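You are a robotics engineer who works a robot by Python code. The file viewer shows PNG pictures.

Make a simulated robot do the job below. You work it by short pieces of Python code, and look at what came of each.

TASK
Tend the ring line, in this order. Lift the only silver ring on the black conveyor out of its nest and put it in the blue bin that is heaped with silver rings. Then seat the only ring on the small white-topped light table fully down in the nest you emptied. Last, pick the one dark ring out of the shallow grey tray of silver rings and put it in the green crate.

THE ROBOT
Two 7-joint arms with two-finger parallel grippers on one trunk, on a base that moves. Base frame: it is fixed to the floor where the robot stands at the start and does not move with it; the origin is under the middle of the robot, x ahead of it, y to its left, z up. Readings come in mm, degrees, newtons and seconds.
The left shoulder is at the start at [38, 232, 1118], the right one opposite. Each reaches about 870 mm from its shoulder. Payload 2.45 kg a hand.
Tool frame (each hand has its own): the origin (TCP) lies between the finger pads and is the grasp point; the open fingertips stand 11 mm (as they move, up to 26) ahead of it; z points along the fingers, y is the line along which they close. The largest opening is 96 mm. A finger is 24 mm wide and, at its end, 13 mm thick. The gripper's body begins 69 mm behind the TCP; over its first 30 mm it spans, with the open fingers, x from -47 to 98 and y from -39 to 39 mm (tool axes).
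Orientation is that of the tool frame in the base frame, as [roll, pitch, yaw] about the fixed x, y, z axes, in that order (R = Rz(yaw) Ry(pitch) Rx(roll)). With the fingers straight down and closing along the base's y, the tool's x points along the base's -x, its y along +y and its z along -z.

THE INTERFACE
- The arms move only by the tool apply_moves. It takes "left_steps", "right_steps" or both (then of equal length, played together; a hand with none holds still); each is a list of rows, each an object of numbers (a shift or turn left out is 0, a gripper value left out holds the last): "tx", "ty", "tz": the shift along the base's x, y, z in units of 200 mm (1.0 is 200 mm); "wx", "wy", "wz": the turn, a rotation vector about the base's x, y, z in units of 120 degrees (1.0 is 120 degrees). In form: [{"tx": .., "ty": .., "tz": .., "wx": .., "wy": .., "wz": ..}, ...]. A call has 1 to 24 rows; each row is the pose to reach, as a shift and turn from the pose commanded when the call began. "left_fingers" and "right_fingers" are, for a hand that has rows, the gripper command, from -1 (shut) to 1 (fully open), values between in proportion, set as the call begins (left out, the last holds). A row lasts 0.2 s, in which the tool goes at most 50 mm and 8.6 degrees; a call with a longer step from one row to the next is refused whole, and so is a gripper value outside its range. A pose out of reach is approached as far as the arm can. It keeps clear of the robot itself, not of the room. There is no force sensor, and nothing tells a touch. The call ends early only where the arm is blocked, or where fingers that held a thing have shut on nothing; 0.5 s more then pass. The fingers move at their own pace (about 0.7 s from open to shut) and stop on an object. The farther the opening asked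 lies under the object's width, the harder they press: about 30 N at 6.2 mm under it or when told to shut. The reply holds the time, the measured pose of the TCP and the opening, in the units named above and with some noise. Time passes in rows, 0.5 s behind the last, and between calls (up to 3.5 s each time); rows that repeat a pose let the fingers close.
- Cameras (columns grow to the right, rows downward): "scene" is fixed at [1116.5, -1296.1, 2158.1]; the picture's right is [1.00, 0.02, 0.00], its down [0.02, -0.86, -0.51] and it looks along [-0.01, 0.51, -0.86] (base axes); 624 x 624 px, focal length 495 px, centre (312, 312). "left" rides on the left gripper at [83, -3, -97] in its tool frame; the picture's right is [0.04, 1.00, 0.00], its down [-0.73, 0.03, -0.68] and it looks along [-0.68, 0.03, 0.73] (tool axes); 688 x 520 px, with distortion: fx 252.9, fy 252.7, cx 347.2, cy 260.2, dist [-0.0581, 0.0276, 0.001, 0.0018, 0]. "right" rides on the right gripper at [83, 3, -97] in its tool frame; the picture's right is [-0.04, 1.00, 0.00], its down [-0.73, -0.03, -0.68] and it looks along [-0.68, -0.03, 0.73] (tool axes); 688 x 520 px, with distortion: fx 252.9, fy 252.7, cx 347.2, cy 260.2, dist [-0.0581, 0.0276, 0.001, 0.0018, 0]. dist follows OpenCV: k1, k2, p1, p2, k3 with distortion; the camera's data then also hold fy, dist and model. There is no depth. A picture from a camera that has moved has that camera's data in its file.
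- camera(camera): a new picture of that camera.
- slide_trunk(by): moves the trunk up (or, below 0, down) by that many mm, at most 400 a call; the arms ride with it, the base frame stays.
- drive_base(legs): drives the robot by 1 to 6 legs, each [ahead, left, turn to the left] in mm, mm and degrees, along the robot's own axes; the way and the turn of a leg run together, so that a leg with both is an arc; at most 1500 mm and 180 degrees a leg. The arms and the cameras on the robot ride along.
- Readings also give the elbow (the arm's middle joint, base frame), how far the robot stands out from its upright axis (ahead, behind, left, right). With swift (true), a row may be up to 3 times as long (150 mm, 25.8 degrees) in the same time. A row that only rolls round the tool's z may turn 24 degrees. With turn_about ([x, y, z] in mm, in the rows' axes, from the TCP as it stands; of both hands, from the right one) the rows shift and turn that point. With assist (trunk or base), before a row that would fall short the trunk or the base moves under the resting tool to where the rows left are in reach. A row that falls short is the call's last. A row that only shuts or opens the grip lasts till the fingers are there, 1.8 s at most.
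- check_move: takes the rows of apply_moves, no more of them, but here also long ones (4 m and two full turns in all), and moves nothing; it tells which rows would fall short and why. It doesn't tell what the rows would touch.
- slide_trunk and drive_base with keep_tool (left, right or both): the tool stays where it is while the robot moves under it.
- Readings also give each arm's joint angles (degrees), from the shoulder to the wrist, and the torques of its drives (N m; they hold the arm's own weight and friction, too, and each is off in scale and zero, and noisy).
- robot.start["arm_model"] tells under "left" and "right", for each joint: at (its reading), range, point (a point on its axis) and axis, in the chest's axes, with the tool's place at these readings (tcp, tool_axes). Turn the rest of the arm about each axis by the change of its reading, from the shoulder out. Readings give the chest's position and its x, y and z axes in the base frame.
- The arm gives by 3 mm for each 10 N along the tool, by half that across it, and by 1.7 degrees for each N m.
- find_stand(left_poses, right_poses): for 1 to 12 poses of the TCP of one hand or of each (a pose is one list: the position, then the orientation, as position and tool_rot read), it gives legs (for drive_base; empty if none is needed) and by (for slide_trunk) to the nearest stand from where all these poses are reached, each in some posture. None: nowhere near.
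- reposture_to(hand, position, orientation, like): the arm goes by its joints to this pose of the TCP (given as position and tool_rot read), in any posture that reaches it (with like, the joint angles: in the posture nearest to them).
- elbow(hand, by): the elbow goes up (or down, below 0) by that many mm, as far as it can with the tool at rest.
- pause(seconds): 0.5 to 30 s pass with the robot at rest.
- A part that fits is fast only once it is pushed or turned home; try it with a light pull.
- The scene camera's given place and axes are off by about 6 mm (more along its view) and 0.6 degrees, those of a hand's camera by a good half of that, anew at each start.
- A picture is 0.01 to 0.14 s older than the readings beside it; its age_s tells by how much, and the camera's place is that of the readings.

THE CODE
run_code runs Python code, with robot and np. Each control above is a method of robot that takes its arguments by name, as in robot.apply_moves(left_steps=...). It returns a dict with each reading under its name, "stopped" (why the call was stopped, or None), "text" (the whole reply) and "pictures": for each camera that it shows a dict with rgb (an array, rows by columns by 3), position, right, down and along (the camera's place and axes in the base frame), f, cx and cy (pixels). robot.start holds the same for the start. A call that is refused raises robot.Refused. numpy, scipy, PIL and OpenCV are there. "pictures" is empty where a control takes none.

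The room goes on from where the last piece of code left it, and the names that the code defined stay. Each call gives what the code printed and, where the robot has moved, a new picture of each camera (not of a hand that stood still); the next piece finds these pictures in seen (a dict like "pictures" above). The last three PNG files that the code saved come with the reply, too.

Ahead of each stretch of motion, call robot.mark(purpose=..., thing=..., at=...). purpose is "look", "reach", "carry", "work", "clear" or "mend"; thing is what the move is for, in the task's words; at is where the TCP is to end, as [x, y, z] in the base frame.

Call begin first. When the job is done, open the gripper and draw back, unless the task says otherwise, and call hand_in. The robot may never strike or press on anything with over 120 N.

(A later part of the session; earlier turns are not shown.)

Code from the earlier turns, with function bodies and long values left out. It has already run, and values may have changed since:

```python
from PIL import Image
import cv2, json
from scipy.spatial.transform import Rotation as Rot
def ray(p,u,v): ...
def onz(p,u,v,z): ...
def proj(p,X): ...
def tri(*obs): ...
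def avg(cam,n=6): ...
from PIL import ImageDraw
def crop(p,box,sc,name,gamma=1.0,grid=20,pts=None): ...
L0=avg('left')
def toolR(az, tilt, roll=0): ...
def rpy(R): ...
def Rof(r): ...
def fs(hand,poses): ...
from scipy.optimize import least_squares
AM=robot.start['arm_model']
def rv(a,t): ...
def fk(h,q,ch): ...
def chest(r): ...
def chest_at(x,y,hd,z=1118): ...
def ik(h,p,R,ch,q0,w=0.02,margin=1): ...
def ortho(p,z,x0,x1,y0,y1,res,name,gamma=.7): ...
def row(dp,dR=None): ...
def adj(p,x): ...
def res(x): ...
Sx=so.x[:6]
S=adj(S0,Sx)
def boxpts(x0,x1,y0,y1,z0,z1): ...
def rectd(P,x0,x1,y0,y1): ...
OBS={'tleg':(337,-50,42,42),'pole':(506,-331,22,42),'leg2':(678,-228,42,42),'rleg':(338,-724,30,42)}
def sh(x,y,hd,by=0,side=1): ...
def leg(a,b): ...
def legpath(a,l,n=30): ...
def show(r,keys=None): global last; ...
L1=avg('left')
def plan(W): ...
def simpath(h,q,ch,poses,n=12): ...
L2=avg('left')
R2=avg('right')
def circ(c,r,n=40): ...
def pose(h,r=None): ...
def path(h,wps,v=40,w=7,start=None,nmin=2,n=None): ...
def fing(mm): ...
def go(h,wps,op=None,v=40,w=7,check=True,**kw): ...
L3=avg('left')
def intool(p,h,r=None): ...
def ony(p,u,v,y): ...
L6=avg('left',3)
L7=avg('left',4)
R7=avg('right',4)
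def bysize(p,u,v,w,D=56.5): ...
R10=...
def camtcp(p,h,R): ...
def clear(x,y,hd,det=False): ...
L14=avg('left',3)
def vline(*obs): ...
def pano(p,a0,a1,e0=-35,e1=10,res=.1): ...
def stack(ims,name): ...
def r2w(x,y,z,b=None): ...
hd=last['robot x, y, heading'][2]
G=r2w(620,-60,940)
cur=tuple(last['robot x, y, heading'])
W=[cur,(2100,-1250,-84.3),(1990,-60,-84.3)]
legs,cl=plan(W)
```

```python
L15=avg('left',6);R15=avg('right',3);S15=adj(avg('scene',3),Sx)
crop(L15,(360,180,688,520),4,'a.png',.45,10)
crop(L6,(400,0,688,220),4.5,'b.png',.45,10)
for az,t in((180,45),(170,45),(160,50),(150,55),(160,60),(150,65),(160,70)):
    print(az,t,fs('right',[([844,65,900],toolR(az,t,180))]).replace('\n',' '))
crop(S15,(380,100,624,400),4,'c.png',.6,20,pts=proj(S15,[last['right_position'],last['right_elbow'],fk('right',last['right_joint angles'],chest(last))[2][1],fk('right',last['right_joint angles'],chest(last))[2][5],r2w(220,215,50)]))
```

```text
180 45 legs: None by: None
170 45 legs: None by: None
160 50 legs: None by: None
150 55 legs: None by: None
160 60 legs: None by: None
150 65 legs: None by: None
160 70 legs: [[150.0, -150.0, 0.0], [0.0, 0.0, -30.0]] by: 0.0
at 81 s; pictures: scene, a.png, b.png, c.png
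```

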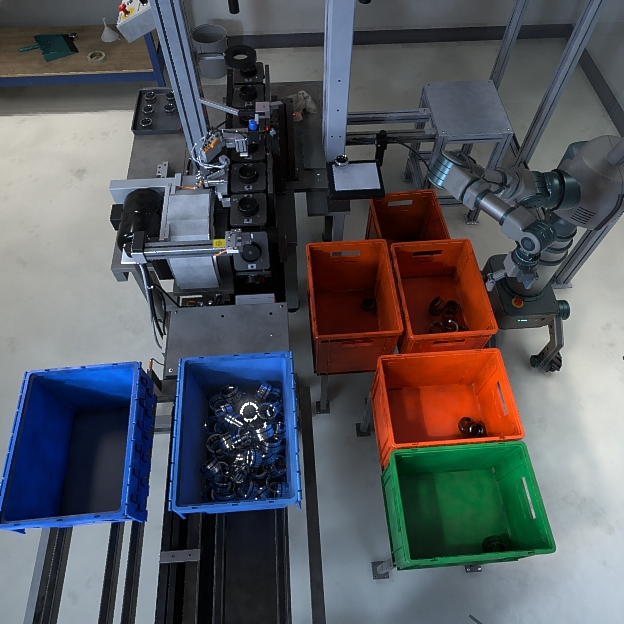

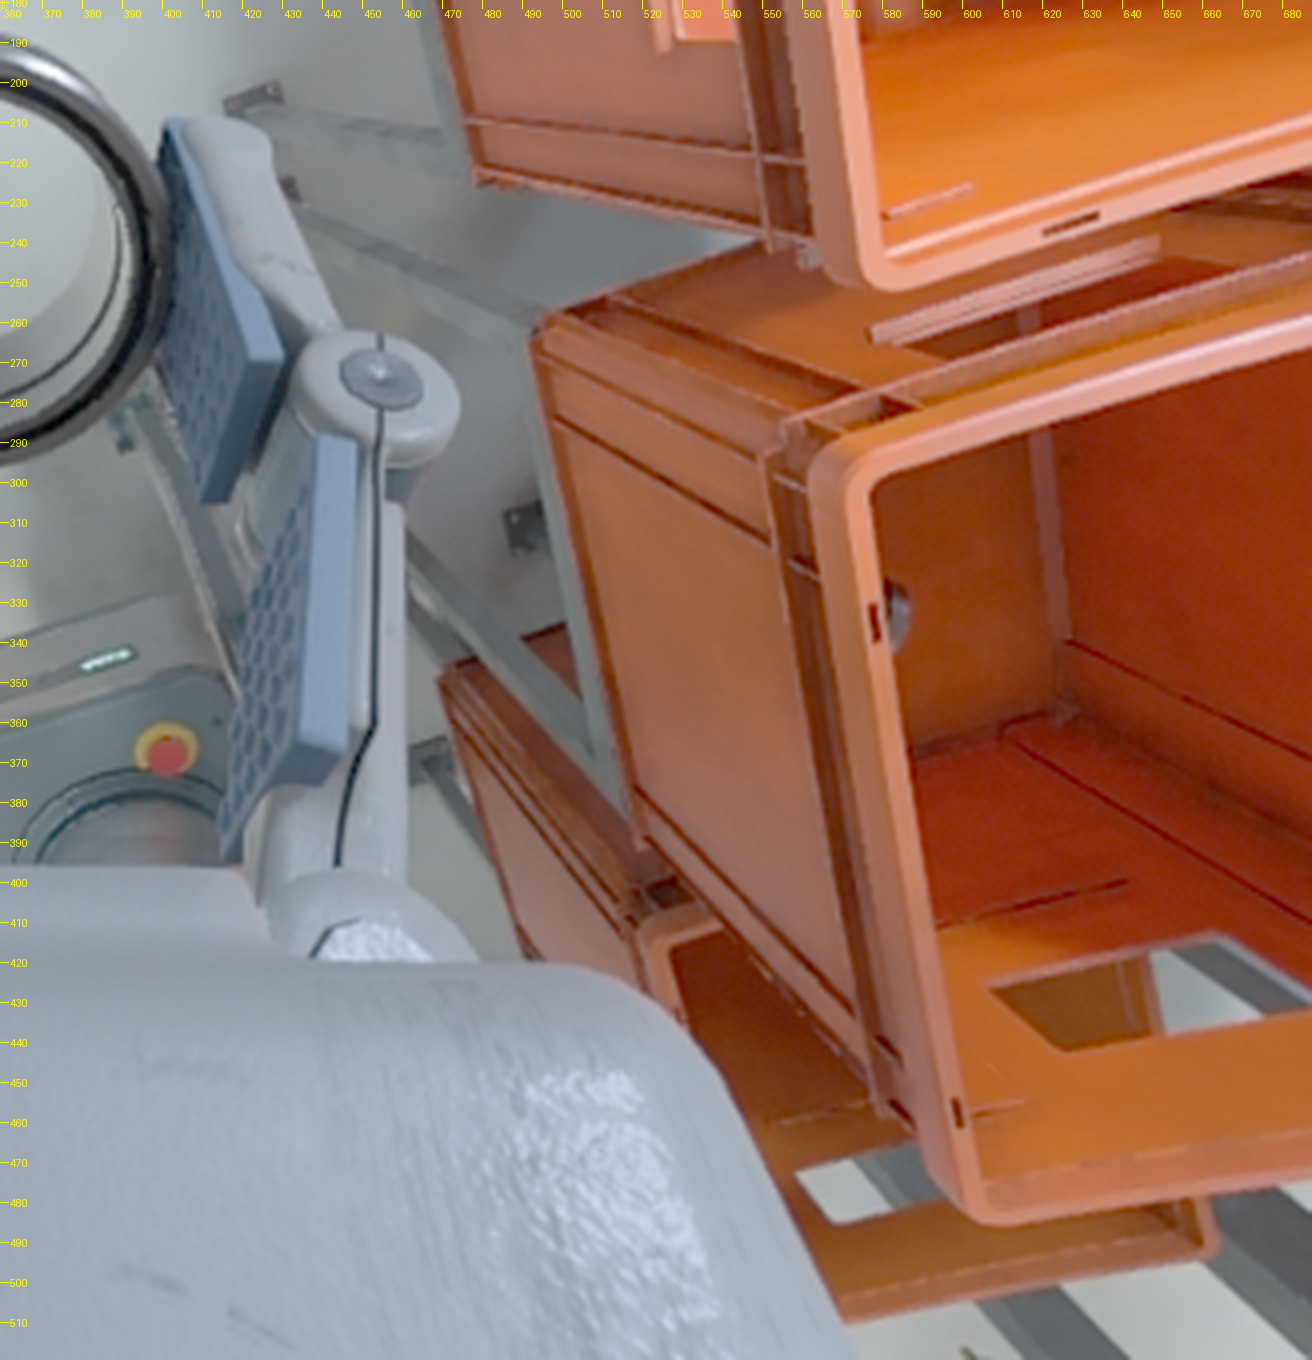

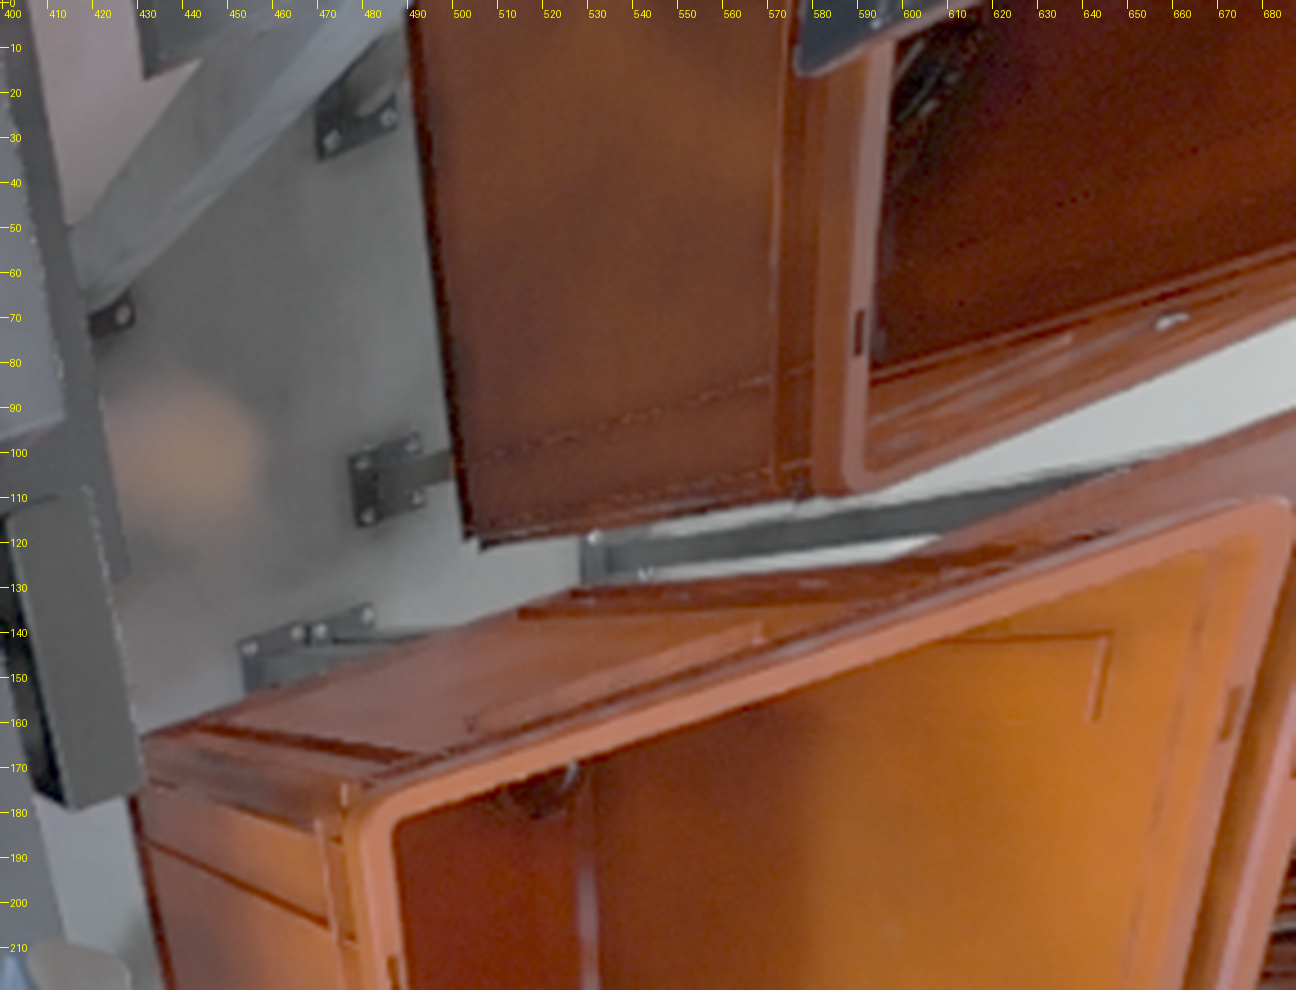

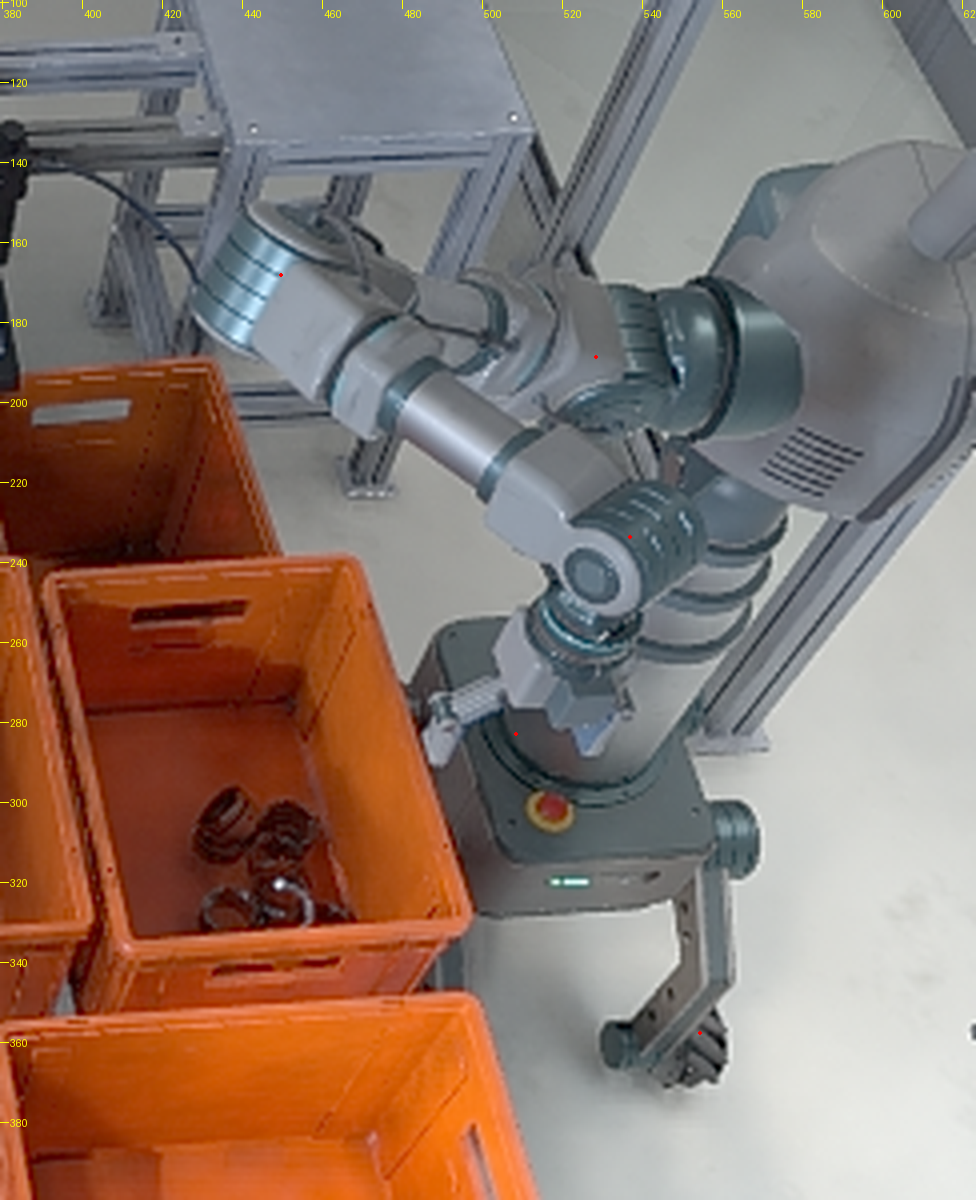

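```python
A_=np.radians(5.7)
def uv(P): return np.array([np.cos(A_)*P[0]+np.sin(A_)*P[1],-np.sin(A_)*P[0]+np.cos(A_)*P[1]])
def xy(u,v): return np.array([np.cos(A_)*u-np.sin(A_)*v,np.sin(A_)*u+np.cos(A_)*v])
for n,(p_,u,v,z) in dict(g=(L15,383,65,0),g1=(L15,374,60,0),g2=(L15,379,76,0),o3a=(L15,415,205,0),o3b=(L15,428,199,0),o2a=(L15,433,223,0),mid=(L15,485,308,0),back=(L15,466,371,0),backb=(L15,471,364,0),o2rimS=(L15,562,297,728),o2rimN=(L15,602,486,728),o3rim=(L15,574,252,728),o2botS=(L15,492,265,480),o2botN=(L15,518,390,480),bkrimS=(L15,521,413,530),bkrimN=(L15,571,510,530),bkbot=(L15,469,349,275),
 l6a=(L6,485,106,0),l6b=(L6,528,118,0),l6c=(L6,453,141,0),l6d=(L6,482,134,0),l6e=(L6,469,34,0),l6rim=(L6,587,109,530),l6bot=(L6,503,120,275)).items():
    P=onz(p_,u,v,z);print(n,P.round(),uv(P).round())
print(tri((L15,521,413),(L2,429,326)),tri((L15,571,510),(S,433,189)),tri((L15,602,486),(S,469,238)),tri((L15,562,295),(S,498,331)))
print(uv([844,65]),uv([1190,191]),uv(last['robot x, y, heading']))
```

```text
g [ 1736. -1126.     0.] [ 1615. -1292.]
g1 [ 1765. -1149.     0.] [ 1642. -1319.]
g2 [ 1758. -1093.     0.] [ 1641. -1263.]
o3a [1712. -592.    0.] [1645. -759.]
o3b [1655. -603.    0.] [1587. -764.]
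o2a [1650. -499.    0.] [1593. -661.]
mid [1469.  -45.    0.] [1458. -190.]
back [1597.  285.    0.] [1618.  125.]
backb [1568.  249.    0.] [1585.   92.]
o2rimS [1710. -487.  728.] [1653. -655.]
o2rimN [1650.  -78.  728.] [1634. -242.]
o3rim [1691. -554.  728.] [1628. -719.]
o2botS [1676. -457.  480.] [1623. -621.]
o2botN [1634.  -57.  480.] [1620. -219.]
bkrimS [1661.  -32.  530.] [1649. -197.]
bkrimN [1541.  374.  530.] [1570.  219.]
bkbot [1678.  -65.  275.] [1663. -232.]
l6a [1453.  -28.    0.] [1443. -172.]
l6b [1628. -110.    0.] [1609. -271.]
l6c [1317. -132.    0.] [1297. -262.]
l6d [1439. -130.    0.] [1419. -273.]
l6e [1395.  219.    0.] [1410.   79.]
l6rim [1402.  -92.  530.] [1386. -231.]
l6bot [1367.  -84.  275.] [1352. -219.]
(array([1667.2,  -47.4,  540.6]), [1.1, 1.1]) (array([1592.2,  263.6,  592.1]), [7.9, 7.9]) (array([1663.9, -111.4,  740.3]), [5.5, 5.5]) (array([1709. , -492.9,  725.9]), [3.2, 3.2])
[846.28268478 -19.14725674] [1203.08620045   71.86511167] [1976.1019368  -257.43883816]
at 81 s; pictures: none, as the robot has not moved
```

```python
def rectpts(u0,u1,v0,v1,st=8):
    us=np.linspace(u0,u1,max(2,int((u1-u0)/st)));vs=np.linspace(v0,v1,max(2,int((v1-v0)/st)))
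    return np.array([(u,v) for u in us for v in(v0,v1)]+[(u,v) for v in vs for u in(u0,u1)])
legsU=[(1622,-288),(1622,-632),(1617,-735),(1610,-172),(1600,122),(1614,-1295),(1385,-290),(1385,-632)]
PL=np.vstack([rectpts(u-30,u+30,v-30,v+30) for u,v in legsU]);LG=np.vstack([rectpts(u-15,u+15,v-15,v+15) for u,v in legsU]+[rectpts(1660,2075,390,800),rectpts(2335,2445,-90,900)])
BK=np.array([(1648-17*s_,-208+385*s_) for s_ in np.linspace(0,1,50)]+[(1648-280*s_,-208-12*s_) for s_ in np.linspace(0,1,30)])
RM=rectpts(1350,1653,-1330,-262)
def clear2(u,v,hd,det=False):
    h=np.radians(hd-5.7);c,s=np.cos(h),np.sin(h)
    def T(P): d=P-[u,v];return np.abs([c*d[:,0]+s*d[:,1],-s*d[:,0]+c*d[:,1]])
    pl,lg,bk,rm=T(PL),T(LG),T(BK),T(RM)
    def up(P): return min((rectd(P,0,135,0,90)-25).min(),rectd(P,45,137,100,192).min(),rectd(P,90,305,135,168).min())
    o=dict(plate=rectd(pl,185,255,160,217).min(),leg=min(up(lg),rectd(lg,167,275,100,217).min()),crate=up(bk),col=np.hypot(*rm).min()-84)
    return {k:round(float(x)) for k,x in o.items()} if det else min(o.values())
def shU(u,v,hd,f=70):
    h=np.radians(hd-5.7);return np.array([u+f*np.cos(h)+232*np.sin(h),v+f*np.sin(h)-232*np.cos(h)])
print(uv(fk('right',last['right_joint angles'],chest(last))[2][1]),shU(1976,-257.4,-84.2),clear2(1827,-407,-114.2,True))
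def wristU(az,t,off=10): 
    a=np.radians(az-5.7);return np.array([846,-19])-(206.6*np.sin(np.radians(t))+off)*np.array([np.cos(a),np.sin(a)])
w_=wristU(142,58);res_=[]
for hd in range(-190,-55,5):
    for u in range(1750,1920,10):
        for v in range(-560,110,10):
            d=np.linalg.norm(shU(u,v,hd)-w_)
            if d<675: res_.append((round(d),round(clear2(u,v,hd)),u,v,hd))
for c in(15,20,25,30,35,40,45): print(c,sorted([r_ for r_ in res_ if r_[1]>=c])[:5])
```

```text
[1741.55085199 -323.92232606] [1744.12252634 -327.80480956] {'plate': 62, 'leg': 22, 'crate': 62, 'col': 90}
15 [(580, 18, 1760, -400, -125), (582, 21, 1760, -410, -125), (587, 19, 1770, -400, -120), (592, 20, 1770, -410, -125), (594, 15, 1780, -390, -120)]
20 [(582, 21, 1760, -410, -125), (592, 20, 1770, -410, -125), (595, 21, 1770, -420, -125), (597, 23, 1780, -400, -120), (604, 23, 1790, -390, -115)]
25 [(604, 26, 1780, -420, -125), (607, 27, 1780, -430, -125), (609, 26, 1790, -410, -120), (610, 28, 1780, -440, -125), (613, 28, 1800, -390, -115)]
30 [(617, 37, 1790, -430, -125), (619, 32, 1800, -410, -120), (620, 38, 1790, -440, -125), (622, 33, 1800, -420, -120), (623, 31, 1790, -440, -130)]
35 [(617, 37, 1790, -430, -125), (620, 38, 1790, -440, -125), (623, 37, 1790, -450, -125), (626, 36, 1800, -430, -125), (627, 37, 1790, -460, -125)]
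40 [(629, 46, 1800, -440, -125), (632, 42, 1810, -420, -120), (633, 47, 1800, -450, -125), (634, 41, 1790, -480, -125), (635, 44, 1810, -430, -120)]
45 [(629, 46, 1800, -440, -125), (633, 47, 1800, -450, -125), (636, 47, 1800, -460, -125), (639, 46, 1810, -440, -125), (639, 47, 1800, -470, -125)]
at 81 s; pictures: none, as the robot has not moved
```

```python
def plan2(W,n=12):
    legs=[leg(np.array(a,float),np.array(b,float)) for a,b in zip(W,W[1:])]
    return legs,[[round(clear2(*uv(p),p[2])) for p in legpath(a,l,n)] for a,l in zip(W,legs)]
cur=tuple(last['robot x, y, heading']);goal=(*xy(1800,-438),-125)
print(goal,plan2([cur,goal]),clear2(1800,-438,-125,True))
best=[]
for u in range(1860,2020,20):
    for v in range(-520,-340,20):
        for h in range(-128,-95,6):
            l,c=plan2([cur,(*xy(u,v),h),goal]);best.append((min(map(min,c)),min(min(c[0]),min(c[1][:9]),58),-round(sum(np.hypot(a[0],a[1]) for a in l)),u,v,h))
b=sorted(best)[-1];print(b);Wf=[cur,(*xy(*b[3:5]),b[5]),goal];print(plan2(Wf))
def chest_move(r,b):
    a=r['robot x, y, heading'];Rz=rv([0,0,1],np.radians(b[2]-a[2]));c=chest(r)
    return Rz@(c[0]-[a[0],a[1],0])+[b[0],b[1],0],Rz@c[1]
ch=chest_move(last,goal)
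simpath('right',np.array(last['right_joint angles']),ch,[([1230,140,910],toolR(130,53,180)),([1196,184,840],toolR(130,53,180)),([1150,120,930],toolR(135,53,180)),([870,45,930],toolR(142,53,180)),([851,60,902],toolR(142,53,180))],n=20)
```

```text
(np.float64(1834.6020763179213), np.float64(-257.0587901044669), -125) ([[235.38418728472342, -104.71951320321531, -40.8]], [[136, 118, 98, 83, 67, 42, 25, 15, 16, 26, 28, 45, 44]]) {'plate': 108, 'leg': 44, 'crate': 73, 'col': 63}
(42, 47, -369, 2000, -420, -128)
([[145.57976639528033, 84.60407835038855, -43.8], [147.69547149963324, -136.0854933712653, 3.0]], [[136, 119, 97, 76, 59, 57, 67, 74, 95, 96, 94, 92, 89], [89, 78, 69, 63, 60, 57, 53, 50, 47, 47, 45, 42, 44]])
[1230, 140, 910] [  -4.  146.  -86.  129. -163.   37. -171.] 132.4 elbow [1385. -111. 1280.] wrist [1320.    7.  992.] 341
[1196, 184, 840] [  -5.  137.  -86.  119. -163.   32. -171.] 39.5 elbow [1356.  -87. 1244.] wrist [1286.   40.  961.] 390
[1150, 120, 930] [  -9.  146.  -81.  116. -163.   25. -171.] 44.2 elbow [1371. -130. 1272.] wrist [1248.    9. 1014.] 402
[870, 45, 930] [ -48.  136.  -69.   53. -151.  -21. -160.] 40.2 elbow [1277. -195. 1128.] wrist [1000.  -57. 1054.] 617
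[851, 60, 902] [ -56.  130.  -66.   42. -151.  -24. -157.] 0.0 elbow [1266. -170. 1087.] wrist [ 981.  -42. 1026.] 638
at 81 s; pictures: none, as the robot has not moved
```

```python
b=sorted([(x[2],)+x[3:] for x in best if x[0]>=38 and x[5]>=-125])[-1];print(b)
Wf=[cur,(*xy(*b[1:3]),b[3]),goal];legs,cl=plan2(Wf);print(legs,cl)
if min(map(min,cl))>=37:
    robot.mark(purpose='reach',thing='ring on the light table',at=[1190,191,840])
    show(robot.drive_base(legs=legs))
    bb=last['robot x, y, heading'];print(uv(bb),clear2(*uv(bb),bb[2],True))
```

```text
(-262, 1900, -380, -116)
[[140.44733017417008, -40.37185286756455, -31.799999999999997], [105.97318057787764, -46.48868201411795, -9.0]] [[136, 127, 116, 107, 100, 94, 79, 66, 57, 52, 47, 45, 49], [49, 47, 45, 45, 47, 45, 43, 42, 40, 39, 40, 42, 44]]
time: 84.5
left_position: [1429.0, -726.5, 942.9]
left_tool_rot: [-179.8, -27.9, -147.2]
left_opening: 54.0
left_joint angles: [106.4, 10.7, -79.0, 82.8, 71.5, -84.4, -130.1]
left_joint torques: [21.21, 1.51, 9.82, 0.72, -0.61, 0.48, 0.03]
left_elbow: [1818.8, -739.7, 1058.6]
right_position: [1287.9, -356.0, 1005.5]
right_tool_rot: [179.8, -0.2, 54.5]
right_opening: 96.0
right_joint angles: [1.6, 115.7, 28.1, 113.4, -60.1, 94.2, -146.8]
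right_joint torques: [8.54, 8.34, 4.7, -3.22, 0.11, -0.2, 0.16]
right_elbow: [1329.7, -42.7, 1175.3]
trunk travel left (down, up): [-193.0, 373.0]
robot x, y, heading: [1833.9, -255.3, -125.2]
stands out: [664.0, 305.0, 332.0, 619.0]
chest position: [1805.0, -293.6, 1025.3]
chest axes: [[-0.5667, -0.7984, -0.2036], [0.8151, -0.5794, 0.0032], [-0.1205, -0.1641, 0.979]]
[1799.47607764 -436.18017607] {'plate': 106, 'leg': 42, 'crate': 72, 'col': 63}
at 85 s; pictures: scene, right, left
```

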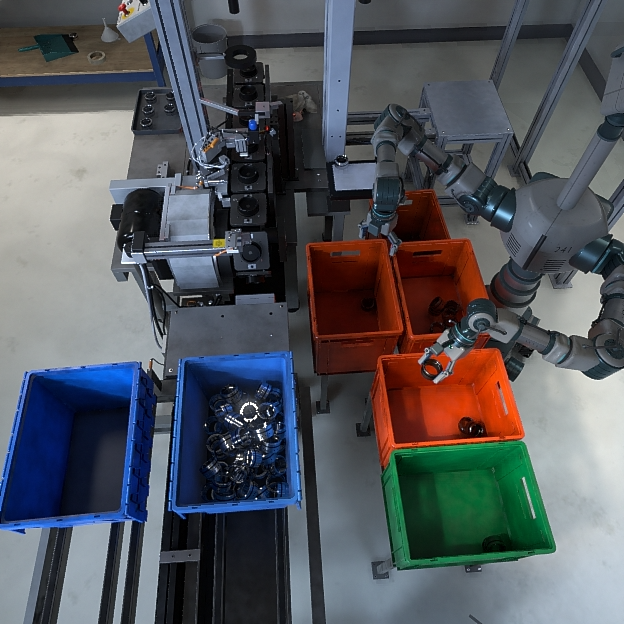

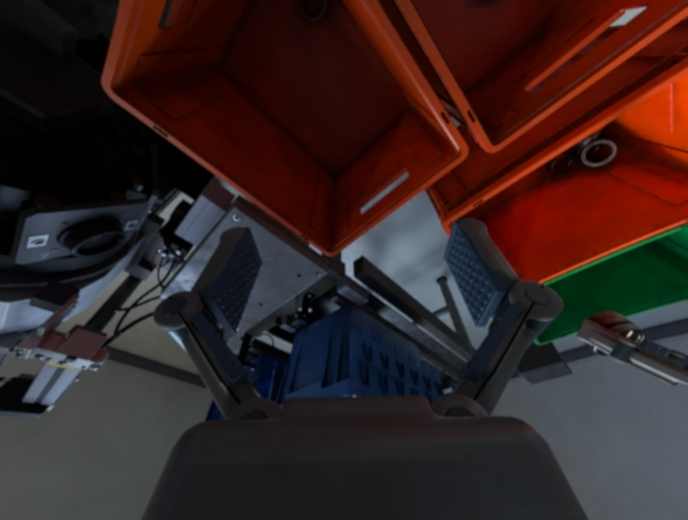

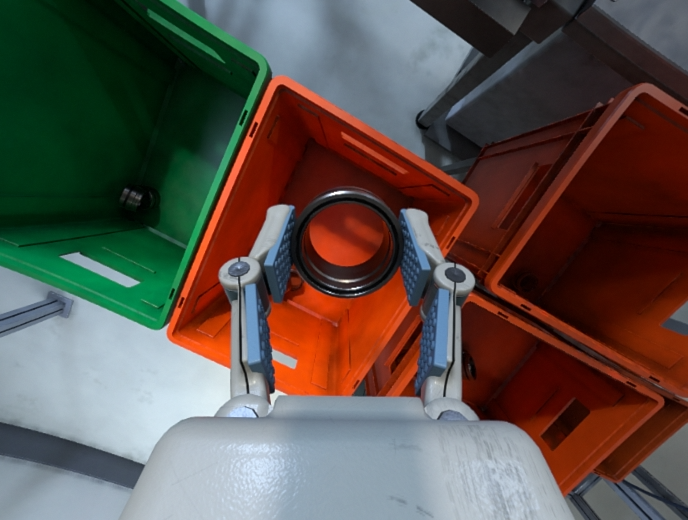

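```python
L16=avg('left',3)
ch=chest(last);q0=np.array(last['right_joint angles']);print(fk('right',q0,ch)[2][1])
TL=51
for az in(100,120):
  Rp=toolR(az,TL,180);dirh=np.array([np.cos(np.radians(az)),np.sin(np.radians(az)),0])
  Gp=np.array([1190,191,840.])-8*dirh;Ap=Gp-25*dirh+[0,0,75]
  for g in([40,135,40,100,-30,60,-50],[75,135,70,100,-30,80,-50]):
    q,e=ik('right',Ap,Rp,ch,g);print('az',az,'like',q.round(),round(e,1))
    P=np.array([fk('right',q0+(q-q0)*s_,ch)[0] for s_ in np.linspace(0,1,6)]);print(P.round().tolist())
    simpath('right',q,ch,[(Gp.round(),Rp),([1150,130,930],toolR(az+8,TL,180)),([870,45,930],toolR(140,TL,180)),([850,60,903],toolR(140,TL,180))],n=15)
```

```text
[1606.38306 -171.88594 1022.27772]
az 100 like [ 86.  27.  82. 112. 100.  57.  -3.] 0.0
[[1289.0, -354.0, 1008.0], [1407.0, -347.0, 1160.0], [1494.0, -181.0, 1294.0], [1495.0, 67.0, 1268.0], [1380.0, 215.0, 1089.0], [1196.0, 159.0, 915.0]]
[1191.  183.  840.] [ 81.  29.  94. 108. 107.  50.  -1.] 0.0 elbow [1296. -279.  917.] wrist [1219.   25.  970.] 438
[1150, 130, 930] [ 88.  25.  79. 109. 101.  59.  -6.] 0.0 elbow [1296. -308.  959.] wrist [1200.  -23. 1060.] 435
[870, 45, 930] [ 94.  43.  73.  49. 104.  52.   6.] 0.0 elbow [1265. -212. 1001.] wrist [ 993.  -58. 1060.] 625
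[850, 60, 903] [ 92.  50.  73.  36. 102.  49.  15.] 0.0 elbow [1263. -170.  997.] wrist [ 973.  -43. 1033.] 646
az 100 like [ 98.  26.  85. 112.  94.  46.  -5.] 0.0
[[1289.0, -354.0, 1008.0], [1407.0, -348.0, 1177.0], [1504.0, -167.0, 1315.0], [1511.0, 94.0, 1268.0], [1389.0, 233.0, 1073.0], [1196.0, 159.0, 915.0]]
[1191.  183.  840.] [ 93.  30.  97. 108. 102.  39.  -6.] 0.0 elbow [1285. -286.  975.] wrist [1219.   25.  970.] 438
[1150, 130, 930] [100.  24.  83. 109.  95.  47.  -8.] 0.0 elbow [1297. -323. 1018.] wrist [1200.  -23. 1060.] 435
[870, 45, 930] [101.  42.  81.  49.  92.  46.   5.] 0.0 elbow [1265. -219. 1025.] wrist [ 993.  -58. 1060.] 625
[850, 60, 903] [97. 49. 81. 36. 90. 45. 14.] 0.0 elbow [1262. -175. 1012.] wrist [ 973.  -43. 1033.] 646
az 120 like [ 82.  30.  84. 122. 126.  69. -35.] 0.0
[[1289.0, -354.0, 1008.0], [1432.0, -334.0, 1154.0], [1527.0, -154.0, 1273.0], [1517.0, 93.0, 1230.0], [1387.0, 222.0, 1058.0], [1206.0, 162.0, 915.0]]
[1194.  184.  840.] [ 77.  30.  97. 116. 134.  61. -35.] 0.0 elbow [1298. -264.  900.] wrist [1274.   45.  970.] 400
[1150, 130, 930] [ 84.  28.  80. 116. 125.  70. -34.] 0.0 elbow [1293. -287.  939.] wrist [1249.    4. 1060.] 400
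[870, 45, 930] [ 90.  44.  69.  49. 110.  55.   8.] 0.0 elbow [1265. -206.  987.] wrist [ 993.  -58. 1060.] 625
[850, 60, 903] [ 89.  51.  68.  36. 108.  51.  16.] 0.0 elbow [1263. -165.  989.] wrist [ 973.  -43. 1033.] 646
az 120 like [ 89.  30.  85. 122. 124.  64. -39.] 0.0
[[1289.0, -354.0, 1008.0], [1433.0, -335.0, 1161.0], [1534.0, -147.0, 1281.0], [1526.0, 104.0, 1227.0], [1393.0, 229.0, 1048.0], [1206.0, 162.0, 915.0]]
[1194.  184.  840.] [ 83.  31.  98. 116. 134.  56. -40.] 0.0 elbow [1289. -270.  930.] wrist [1274.   45.  970.] 400
[1150, 130, 930] [ 91.  27.  81. 116. 123.  65. -38.] 0.0 elbow [1290. -299.  971.] wrist [1249.    4. 1060.] 400
[870, 45, 930] [ 94.  43.  72.  49. 105.  52.   7.] 0.0 elbow [1265. -212.  998.] wrist [ 993.  -58. 1060.] 625
[850, 60, 903] [ 91.  50.  72.  36. 103.  49.  15.] 0.0 elbow [1263. -169.  996.] wrist [ 973.  -43. 1033.] 646
at 85 s; pictures: none, as the robot has not moved
```

```python
def ik_sw(h,p,R,ch,sw,n=12):
    lo,hi=np.array(AM[h]['range']).T;rng=np.random.default_rng(0);out=[]
    def f(q):
        t,Rr,J=fk(h,q,ch);a=J[5]-J[1];a/=np.linalg.norm(a);e=J[3]-J[1];e-=a*(e@a);e/=np.linalg.norm(e)
        up=np.array([0,0,1.])-a*a[2];up/=np.linalg.norm(up);rt=np.cross(a,up)
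        return np.r_[t-p,Rot.from_matrix(Rr@R.T).as_rotvec()*300,100*(e-(np.cos(np.radians(sw))*up+np.sin(np.radians(sw))*rt))]
    for i in range(n):
        s_=least_squares(f,lo+(hi-lo)*rng.uniform(.1,.9,7),bounds=(lo,hi),max_nfev=40)
        if s_.cost<.1 and not any(np.abs(s_.x-o).max()<3 for o in out): out.append(s_.x)
    return out
for az in(100,75):
  Rp=toolR(az,TL,180);dirh=np.array([np.cos(np.radians(az)),np.sin(np.radians(az)),0])
  Gp=np.array([1190,191,840.])-8*dirh;Ap=Gp-25*dirh+[0,0,75]
  for sw in(-45,0,40,70):
    for q in ik_sw('right',Ap,Rp,ch,sw): print(az,sw,q.round(),np.abs(q-q0).max().round())
```

```text
100 -45 [144.  27.  96. 112.   3.   7.  62.] 208.0
100 0 [  4. 147. -77. 112. -91.  40. 134.] 281.0
100 0 [  4. 147. -77. 112.  89. -40. -46.] 149.0
100 40 [  43.  139.  -76.  112. -108.   74.  127.] 274.0
100 40 [ 43. 139. -76. 112.  72. -74. -53.] 168.0
100 70 [  75.  134.  -80.  112. -123.   97.  116.] 263.0
100 70 [ 75. 134. -80. 112.  57. -97. -64.] 191.0
75 -45 [140.  33. 100.  93.  -9.  39.  91.] 238.0
75 0 [ -2. 139. -70.  93. -64.  60. 127.] 274.0
75 0 [ -2. 139. -70.  93. 116. -60. -53.] 176.0
75 40 [ 36. 129. -69.  93. -93.  89. 133.] 280.0
75 40 [ 36. 129. -69.  93.  87. -89. -47.] 183.0
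75 70 [  70.  122.  -76.   93. -113.  111.  128.] 275.0
75 70 [  71.  122.  -76.   93.   67. -111.  -52.] 205.0
at 85 s; pictures: none, as the robot has not moved
```

```python
for az in(100,120):
  Rp=toolR(az,TL,180);dirh=np.array([np.cos(np.radians(az)),np.sin(np.radians(az)),0])
  Gp=np.array([1190,191,840.])-8*dirh;Ap=Gp-25*dirh+[0,0,75]
  for sw in(45,75):
    for q in ik_sw('right',Ap,Rp,ch,sw,16):
        F=[fk('right',q0+(q-q0)*s_,ch) for s_ in np.linspace(0,1,7)]
        print(az,sw,q.round(),np.round([f[0] for f in F]).tolist(),round(sum(np.degrees(Rot.from_matrix(a[1]@b[1].T).magnitude()) for a,b in zip(F,F[1:]))))
        simpath('right',q,ch,[(Gp.round(),Rp),([1150,130,930],toolR(az+8,TL,180)),([850,60,903],toolR(140,TL,180))],n=15)
```

```text
100 45 [  48.  138.  -76.  112. -110.   78.  126.] [[1289.0, -354.0, 1008.0], [1236.0, -311.0, 981.0], [1188.0, -244.0, 963.0], [1153.0, -157.0, 952.0], [1140.0, -55.0, 945.0], [1153.0, 54.0, 935.0], [1196.0, 159.0, 915.0]] 313
[1191.  183.  840.] [  49.  131.  -87.  108. -117.   71.  132.] 0.0 elbow [1448.   90. 1181.] wrist [1219.   25.  970.] 438
[1150, 130, 930] [  47.  135.  -70.  109. -112.   77.  119.] 0.0 elbow [1462.   79. 1209.] wrist [1200.  -23. 1060.] 435
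[850, 60, 903] [  64.   80.  -29.   36. -152.   64.   52.] 0.0 elbow [1289.  -40.  997.] wrist [ 973.  -43. 1033.] 646
100 45 [ 48. 138. -76. 112.  70. -78. -54.] [[1289.0, -354.0, 1008.0], [1317.0, -420.0, 1003.0], [1265.0, -462.0, 1032.0], [1137.0, -420.0, 1052.0], [1023.0, -255.0, 1032.0], [1035.0, -20.0, 974.0], [1196.0, 159.0, 915.0]] 310
[1191.  183.  840.] [ 49. 131. -87. 108.  63. -71. -48.] 0.0 elbow [1448.   90. 1181.] wrist [1219.   25.  970.] 438
[1150, 130, 930] [ 47. 135. -70. 109.  68. -77. -61.] 0.0 elbow [1462.   79. 1209.] wrist [1200.  -23. 1060.] 435
[850, 60, 903] [  64.   80.  -29.   36.   28.  -64. -128.] 0.0 elbow [1289.  -40.  997.] wrist [ 973.  -43. 1033.] 646
100 75 [  81.  133.  -81.  112. -126.  100.  114.] [[1289.0, -354.0, 1008.0], [1227.0, -296.0, 1007.0], [1177.0, -215.0, 1013.0], [1148.0, -117.0, 1016.0], [1143.0, -14.0, 1005.0], [1160.0, 82.0, 972.0], [1196.0, 159.0, 915.0]] 311
[1191.  183.  840.] [  83.  131.  -95.  108. -131.   91.  119.] 0.0 elbow [1490.  147. 1083.] wrist [1219.   25.  970.] 438
[1150, 130, 930] [  80.  128.  -77.  109. -127.   99.  107.] 0.0 elbow [1473.  137. 1097.] wrist [1200.  -23. 1060.] 435
[850, 60, 903] [  85.   83.  -63.   36. -140.   61.   56.] 0.0 elbow [1291.  -34. 1015.] wrist [ 973.  -43. 1033.] 646
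100 75 [  81.  133.  -81.  112.   54. -100.  -66.] [[1289.0, -354.0, 1008.0], [1304.0, -428.0, 1035.0], [1239.0, -458.0, 1111.0], [1111.0, -381.0, 1176.0], [1012.0, -186.0, 1161.0], [1040.0, 35.0, 1050.0], [1196.0, 159.0, 915.0]] 305
[1191.  183.  840.] [ 83. 131. -95. 108.  49. -91. -61.] 0.0 elbow [1490.  147. 1083.] wrist [1219.   25.  970.] 438
[1150, 130, 930] [ 80. 128. -77. 109.  53. -99. -73.] 0.0 elbow [1473.  137. 1097.] wrist [1200.  -23. 1060.] 435
[850, 60, 903] [  85.   83.  -63.   36.   40.  -61. -124.] 0.0 elbow [1291.  -34. 1015.] wrist [ 973.  -43. 1033.] 646
120 75 [  84.  145.  -84.  122. -132.   84.  100.] [[1289.0, -354.0, 1008.0], [1228.0, -302.0, 1010.0], [1177.0, -224.0, 1023.0], [1146.0, -123.0, 1034.0], [1142.0, -13.0, 1027.0], [1165.0, 89.0, 989.0], [1207.0, 162.0, 915.0]] 292
[1194.  184.  840.] [  87.  141.  -98.  116. -141.   77.  106.] 0.0 elbow [1549.  163. 1079.] wrist [1274.   45.  970.] 400
[1150, 130, 930] [  83.  138.  -80.  116. -131.   82.   94.] 0.0 elbow [1526.  154. 1101.] wrist [1249.    3. 1060.] 400
[850, 60, 903] [  87.   83.  -66.   36. -139.   61.   57.] 0.0 elbow [1291.  -34. 1016.] wrist [ 973.  -43. 1033.] 646
120 75 [ 84. 145. -84. 122.  48. -84. -80.] [[1289.0, -354.0, 1008.0], [1312.0, -416.0, 1027.0], [1269.0, -445.0, 1087.0], [1161.0, -386.0, 1154.0], [1062.0, -210.0, 1164.0], [1068.0, 17.0, 1073.0], [1206.0, 162.0, 915.0]] 285
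[1194.  184.  840.] [ 87. 141. -98. 116.  39. -77. -74.] 0.0 elbow [1549.  163. 1079.] wrist [1274.   45.  970.] 400
[1150, 130, 930] [ 83. 138. -80. 116.  49. -82. -86.] 0.0 elbow [1526.  154. 1101.] wrist [1249.    4. 1060.] 400
[850, 60, 903] [  87.   83.  -66.   36.   41.  -61. -123.] 0.0 elbow [1291.  -34. 1016.] wrist [ 973.  -43. 1033.] 646
at 85 s; pictures: none, as the robot has not moved
```

```python
az=100;Rp=toolR(az,TL,180);dirh=np.array([np.cos(np.radians(az)),np.sin(np.radians(az)),0])
Gp=np.array([1190,191,840.])-8*dirh;Ap=Gp-25*dirh+[0,0,70]
robot.mark(purpose='reach',thing='ring on the light table',at=Gp.round().tolist())
try:
    show(robot.reposture_to(hand='right',position=Ap.tolist(),orientation=rpy(Rp),like=[64,135,-78,112,-118,88,120]))
except robot.Refused as e: print(e)
```

```text
time: 90.5
left_position: [1430.7, -728.0, 940.9]
left_tool_rot: [-179.9, -28.0, -147.1]
left_opening: 54.0
left_joint angles: [106.2, 10.9, -79.0, 82.7, 71.5, -84.2, -130.3]
left_joint torques: [21.72, 0.0, 9.39, 0.46, -0.59, 0.41, 0.02]
left_elbow: [1820.3, -744.0, 1056.9]
right_position: [1195.4, 158.2, 909.1]
right_tool_rot: [179.5, -50.9, 100.5]
right_opening: 96.0
right_joint angles: [61.0, 135.8, -78.4, 111.9, -116.3, 86.8, 121.6]
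right_joint torques: [-3.96, 7.91, 4.34, -2.74, -0.81, 0.28, 0.16]
right_elbow: [1493.6, 115.5, 1173.4]
trunk travel left (down, up): [-193.0, 373.0]
robot x, y, heading: [1834.3, -255.6, -125.2]
stands out: [664.0, 305.0, 333.0, 816.0]
chest position: [1806.6, -291.1, 1024.7]
chest axes: [[-0.5667, -0.7987, -0.202], [0.8152, -0.5792, 0.0033], [-0.1196, -0.1628, 0.9794]]
at 90 s; pictures: scene, right
```

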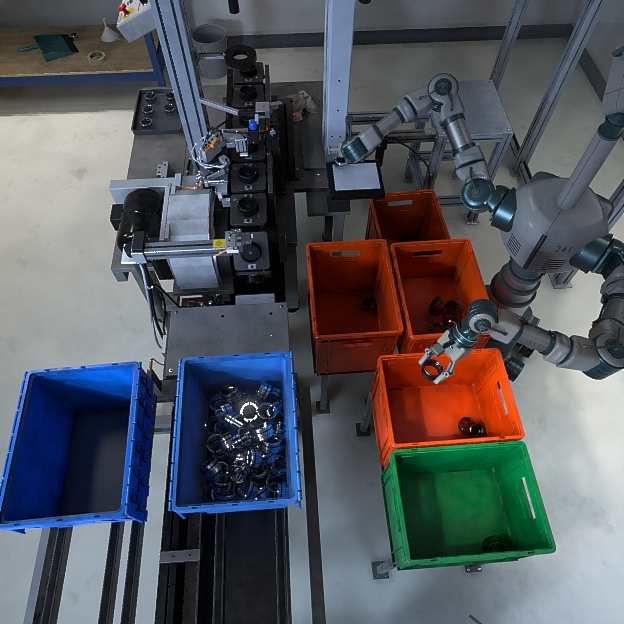

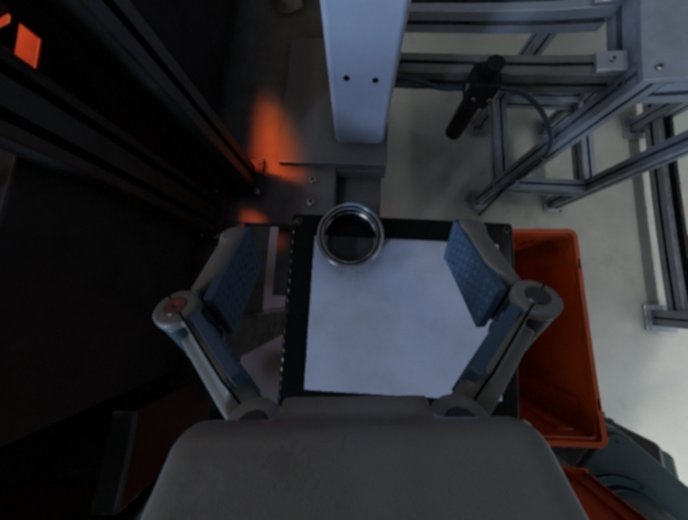

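```python
R17=avg('right',6)
crop(R17,(270,170,430,300),7,'a.png',.55,10)
ortho(R17,832,1130,1250,130,250,.2,'b.png',.55)
p,R=pose('right');print(p,camtcp(R17,'right',R),R17['position'])
print(tri((R17,304.5,389),(L3,563,295.5)),tri((R17,304.5,389),(S,334.7,190)),tri((R17,350,232.5),(S,341,158.8)),tri((R17,350,232.5),(L3,668,207)))
```

```text
[1195.4  158.2  909.1] [1195.40073197  158.67116759  909.99841343] [1201.7  136.5 1035.6]
(array([1170.,   54.,  808.]), [2.8, 2.8]) (array([1167.6,   48.8,  800.9]), [2.4, 2.4]) (array([1189.2,  189.5,  825.3]), [1.2, 1.2]) (array([1190.2,  189.5,  836.3]), [2.9, 2.9])
at 90 s; pictures: a.png, b.png
```

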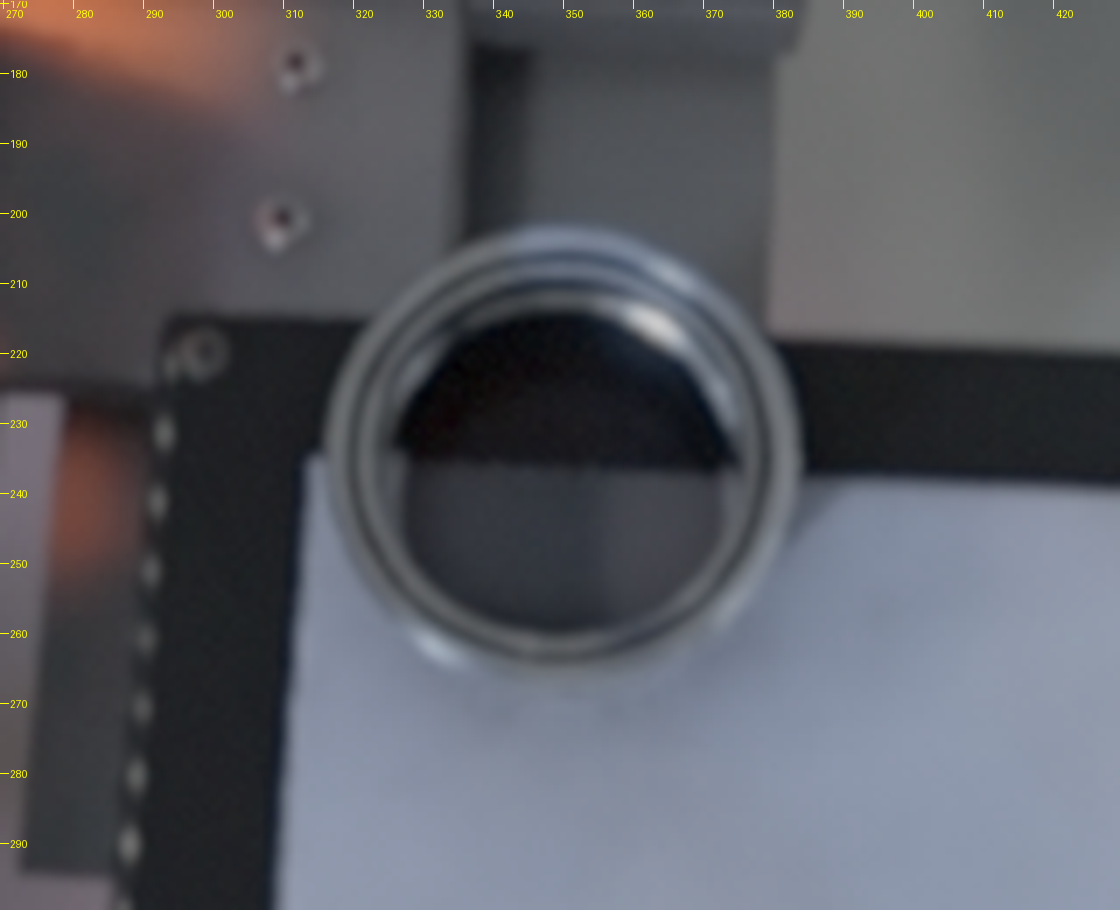

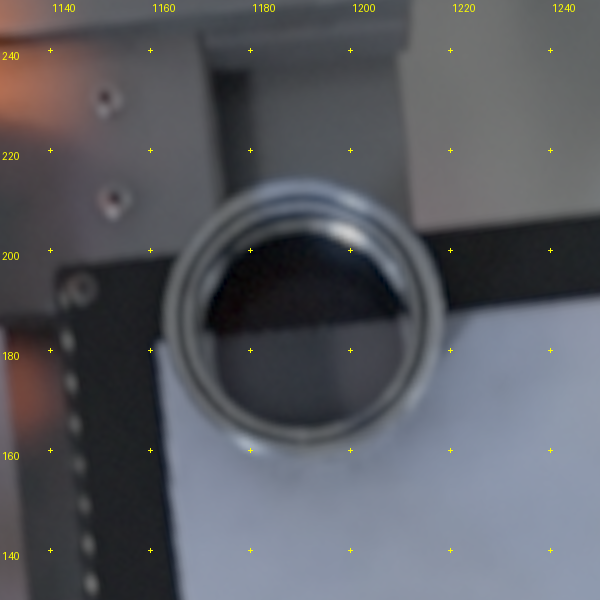

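```python
G=p+[-6.4,20.9,-71.5]
robot.mark(purpose='reach',thing='ring on the light table',at=G.round().tolist())
go('right',[(G,toolR(100.5,TL,180))],op=72,v=25)
R18=avg('right',4);crop(R18,(240,150,470,350),5,'a.png',.55,10)
```

```text
4 rows: every row is in reach
time: 91.8
left_position: [1430.7, -728.0, 941.0]
left_tool_rot: [-179.9, -27.9, -147.0]
left_opening: 54.0
left_joint angles: [106.2, 10.9, -79.0, 82.7, 71.5, -84.2, -130.3]
left_joint torques: [22.05, 0.33, 9.89, 0.34, -0.58, 0.42, -0.08]
left_elbow: [1822.1, -737.6, 1054.4]
right_position: [1189.0, 179.5, 838.1]
right_tool_rot: [-179.8, -51.1, 99.9]
right_opening: 71.8
right_joint angles: [62.9, 130.3, -89.7, 108.3, -122.4, 80.0, 127.9]
right_joint torques: [-3.93, 7.96, 4.25, -2.45, -0.72, 0.25, 0.04]
right_elbow: [1470.7, 117.0, 1149.6]
right joints allow a turn about the tool's z of: [80.0, -320.0]
trunk travel left (down, up): [-193.0, 373.0]
robot x, y, heading: [1834.3, -255.6, -125.2]
stands out: [664.0, 305.0, 333.0, 829.0]
chest position: [1806.4, -291.0, 1024.8]
chest axes: [[-0.5667, -0.7988, -0.2019], [0.8152, -0.5792, 0.0035], [-0.1197, -0.1627, 0.9794]]
at 92 s; pictures: scene, right, a.png
```

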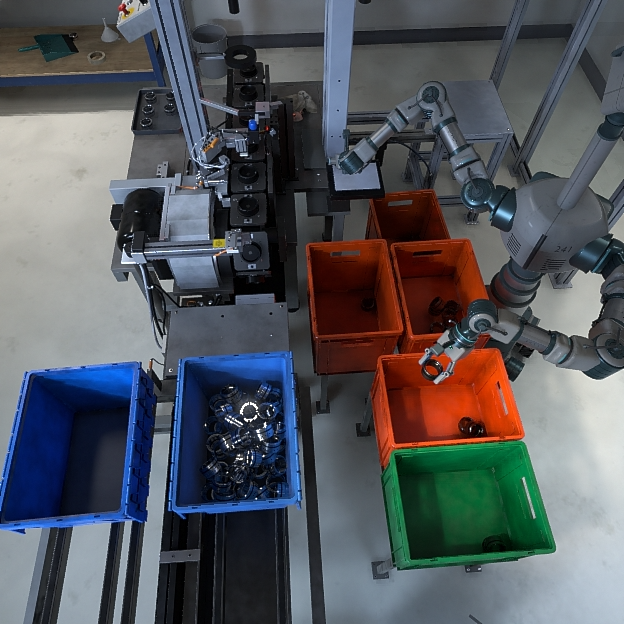

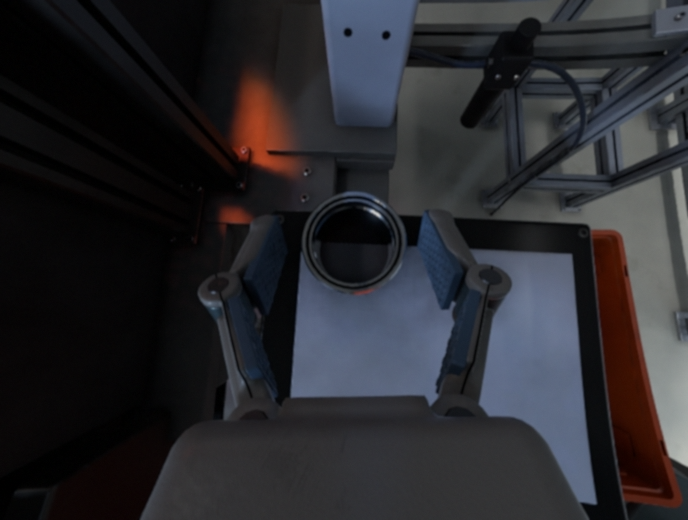

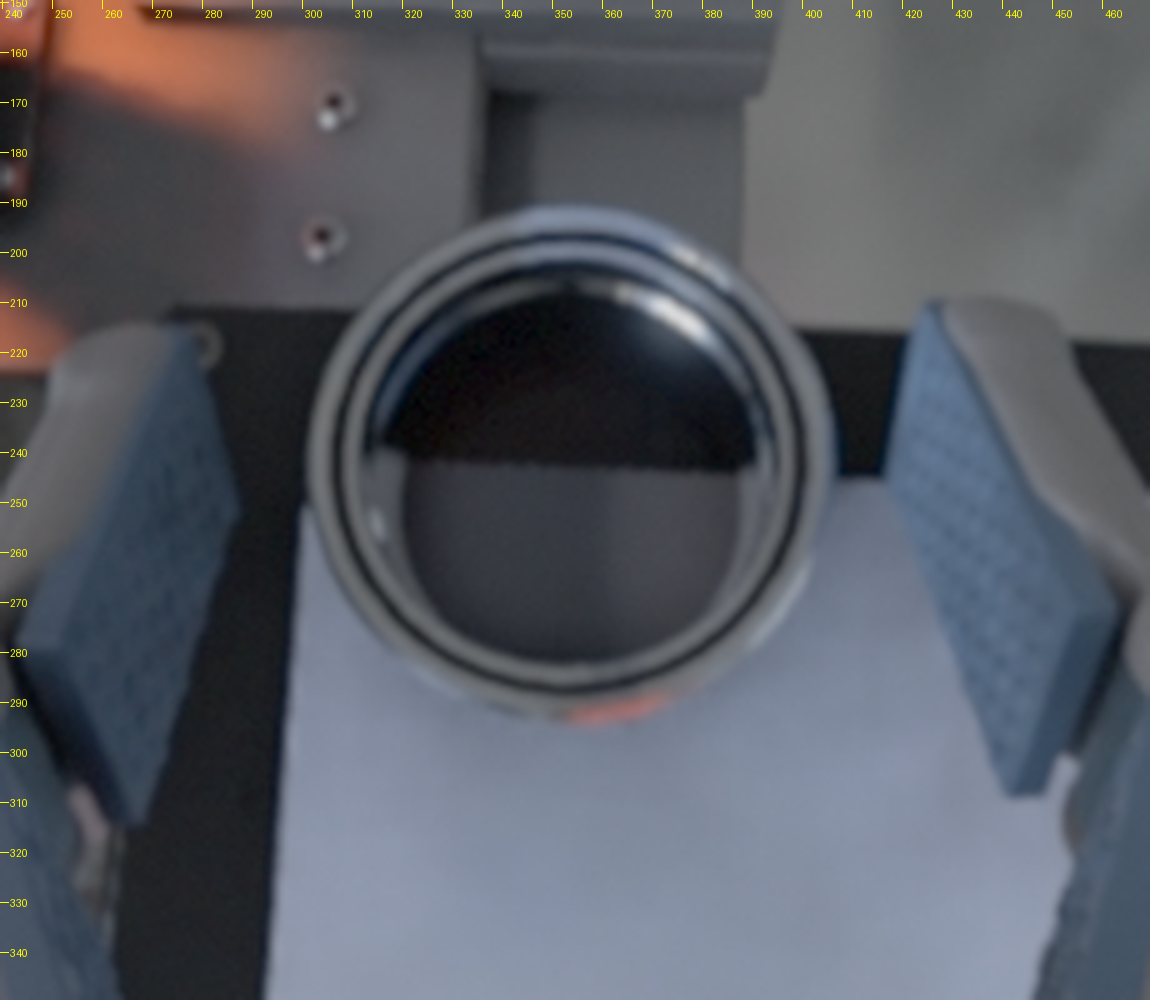

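```python
p,R=pose('right');d=R[:,1]*0.7
show(robot.apply_moves(right_steps=[row(d),row(d)],right_fingers=-1))
R19=avg('right',3);r19=last
if 50<last['right_opening']<59:
    robot.mark(purpose='carry',thing='ring from the light table to the emptied nest',at=[848,62,903])
    p,R=pose('right')
    go('right',[(p+[-3,-6,45],None),([1090,110,935],toolR(113,TL,180)),([871,43,936],toolR(140,TL,180))],v=36)
    R20=avg('right',6);r20=last;crop(R20,(200,60,520,350),4,'a.png',.5,10)
```

```text
time: 92.8
left_position: [1430.7, -728.1, 940.9]
left_tool_rot: [-179.9, -27.9, -147.0]
left_opening: 54.0
left_joint angles: [106.2, 10.9, -79.0, 82.7, 71.5, -84.2, -130.4]
left_joint torques: [21.53, -0.04, 9.44, 0.45, -0.56, 0.43, 0.01]
left_elbow: [1822.1, -737.6, 1054.4]
right_position: [1189.4, 179.4, 838.4]
right_tool_rot: [-179.6, -51.2, 100.3]
right_opening: 55.0
right_joint angles: [62.8, 130.5, -89.8, 108.7, -122.8, 79.6, 127.9]
right_joint torques: [-3.91, 8.09, 4.05, -2.6, -0.89, 0.23, 0.17]
right_elbow: [1472.5, 117.6, 1145.9]
right joints allow a turn about the tool's z of: [80.0, -320.0]
trunk travel left (down, up): [-193.0, 373.0]
robot x, y, heading: [1834.3, -255.6, -125.2]
stands out: [664.0, 305.0, 333.0, 825.0]
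chest position: [1806.4, -291.0, 1024.7]
chest axes: [[-0.5667, -0.7988, -0.202], [0.8152, -0.5792, 0.0035], [-0.1198, -0.1626, 0.9794]]
13 rows: every row is in reach
time: 95.9
left_position: [1430.4, -728.0, 941.0]
left_tool_rot: [-179.8, -27.9, -147.0]
left_opening: 54.0
left_joint angles: [106.4, 11.2, -78.8, 83.1, 71.6, -84.3, -130.2]
left_joint torques: [21.6, 0.64, 9.71, 0.52, -0.58, 0.47, -0.03]
left_elbow: [1820.9, -740.1, 1054.6]
right_position: [870.9, 42.3, 935.1]
right_tool_rot: [179.8, -50.6, 139.8]
right_opening: 55.0
right_joint angles: [55.7, 87.2, -27.8, 50.1, -144.5, 72.0, 58.5]
right_joint torques: [6.94, 11.71, 3.72, 0.8, -1.09, -0.65, 0.14]
right_elbow: [1309.6, -6.9, 1019.0]
right joints allow a turn about the tool's z of: [120.0, -230.0]
trunk travel left (down, up): [-193.0, 373.0]
robot x, y, heading: [1834.3, -255.6, -125.2]
stands out: [664.0, 305.0, 333.0, 989.0]
chest position: [1802.4, -291.6, 1025.1]
chest axes: [[-0.5663, -0.7984, -0.2047], [0.815, -0.5794, 0.0048], [-0.1224, -0.1641, 0.9788]]
at 96 s; pictures: scene, right, a.png
```

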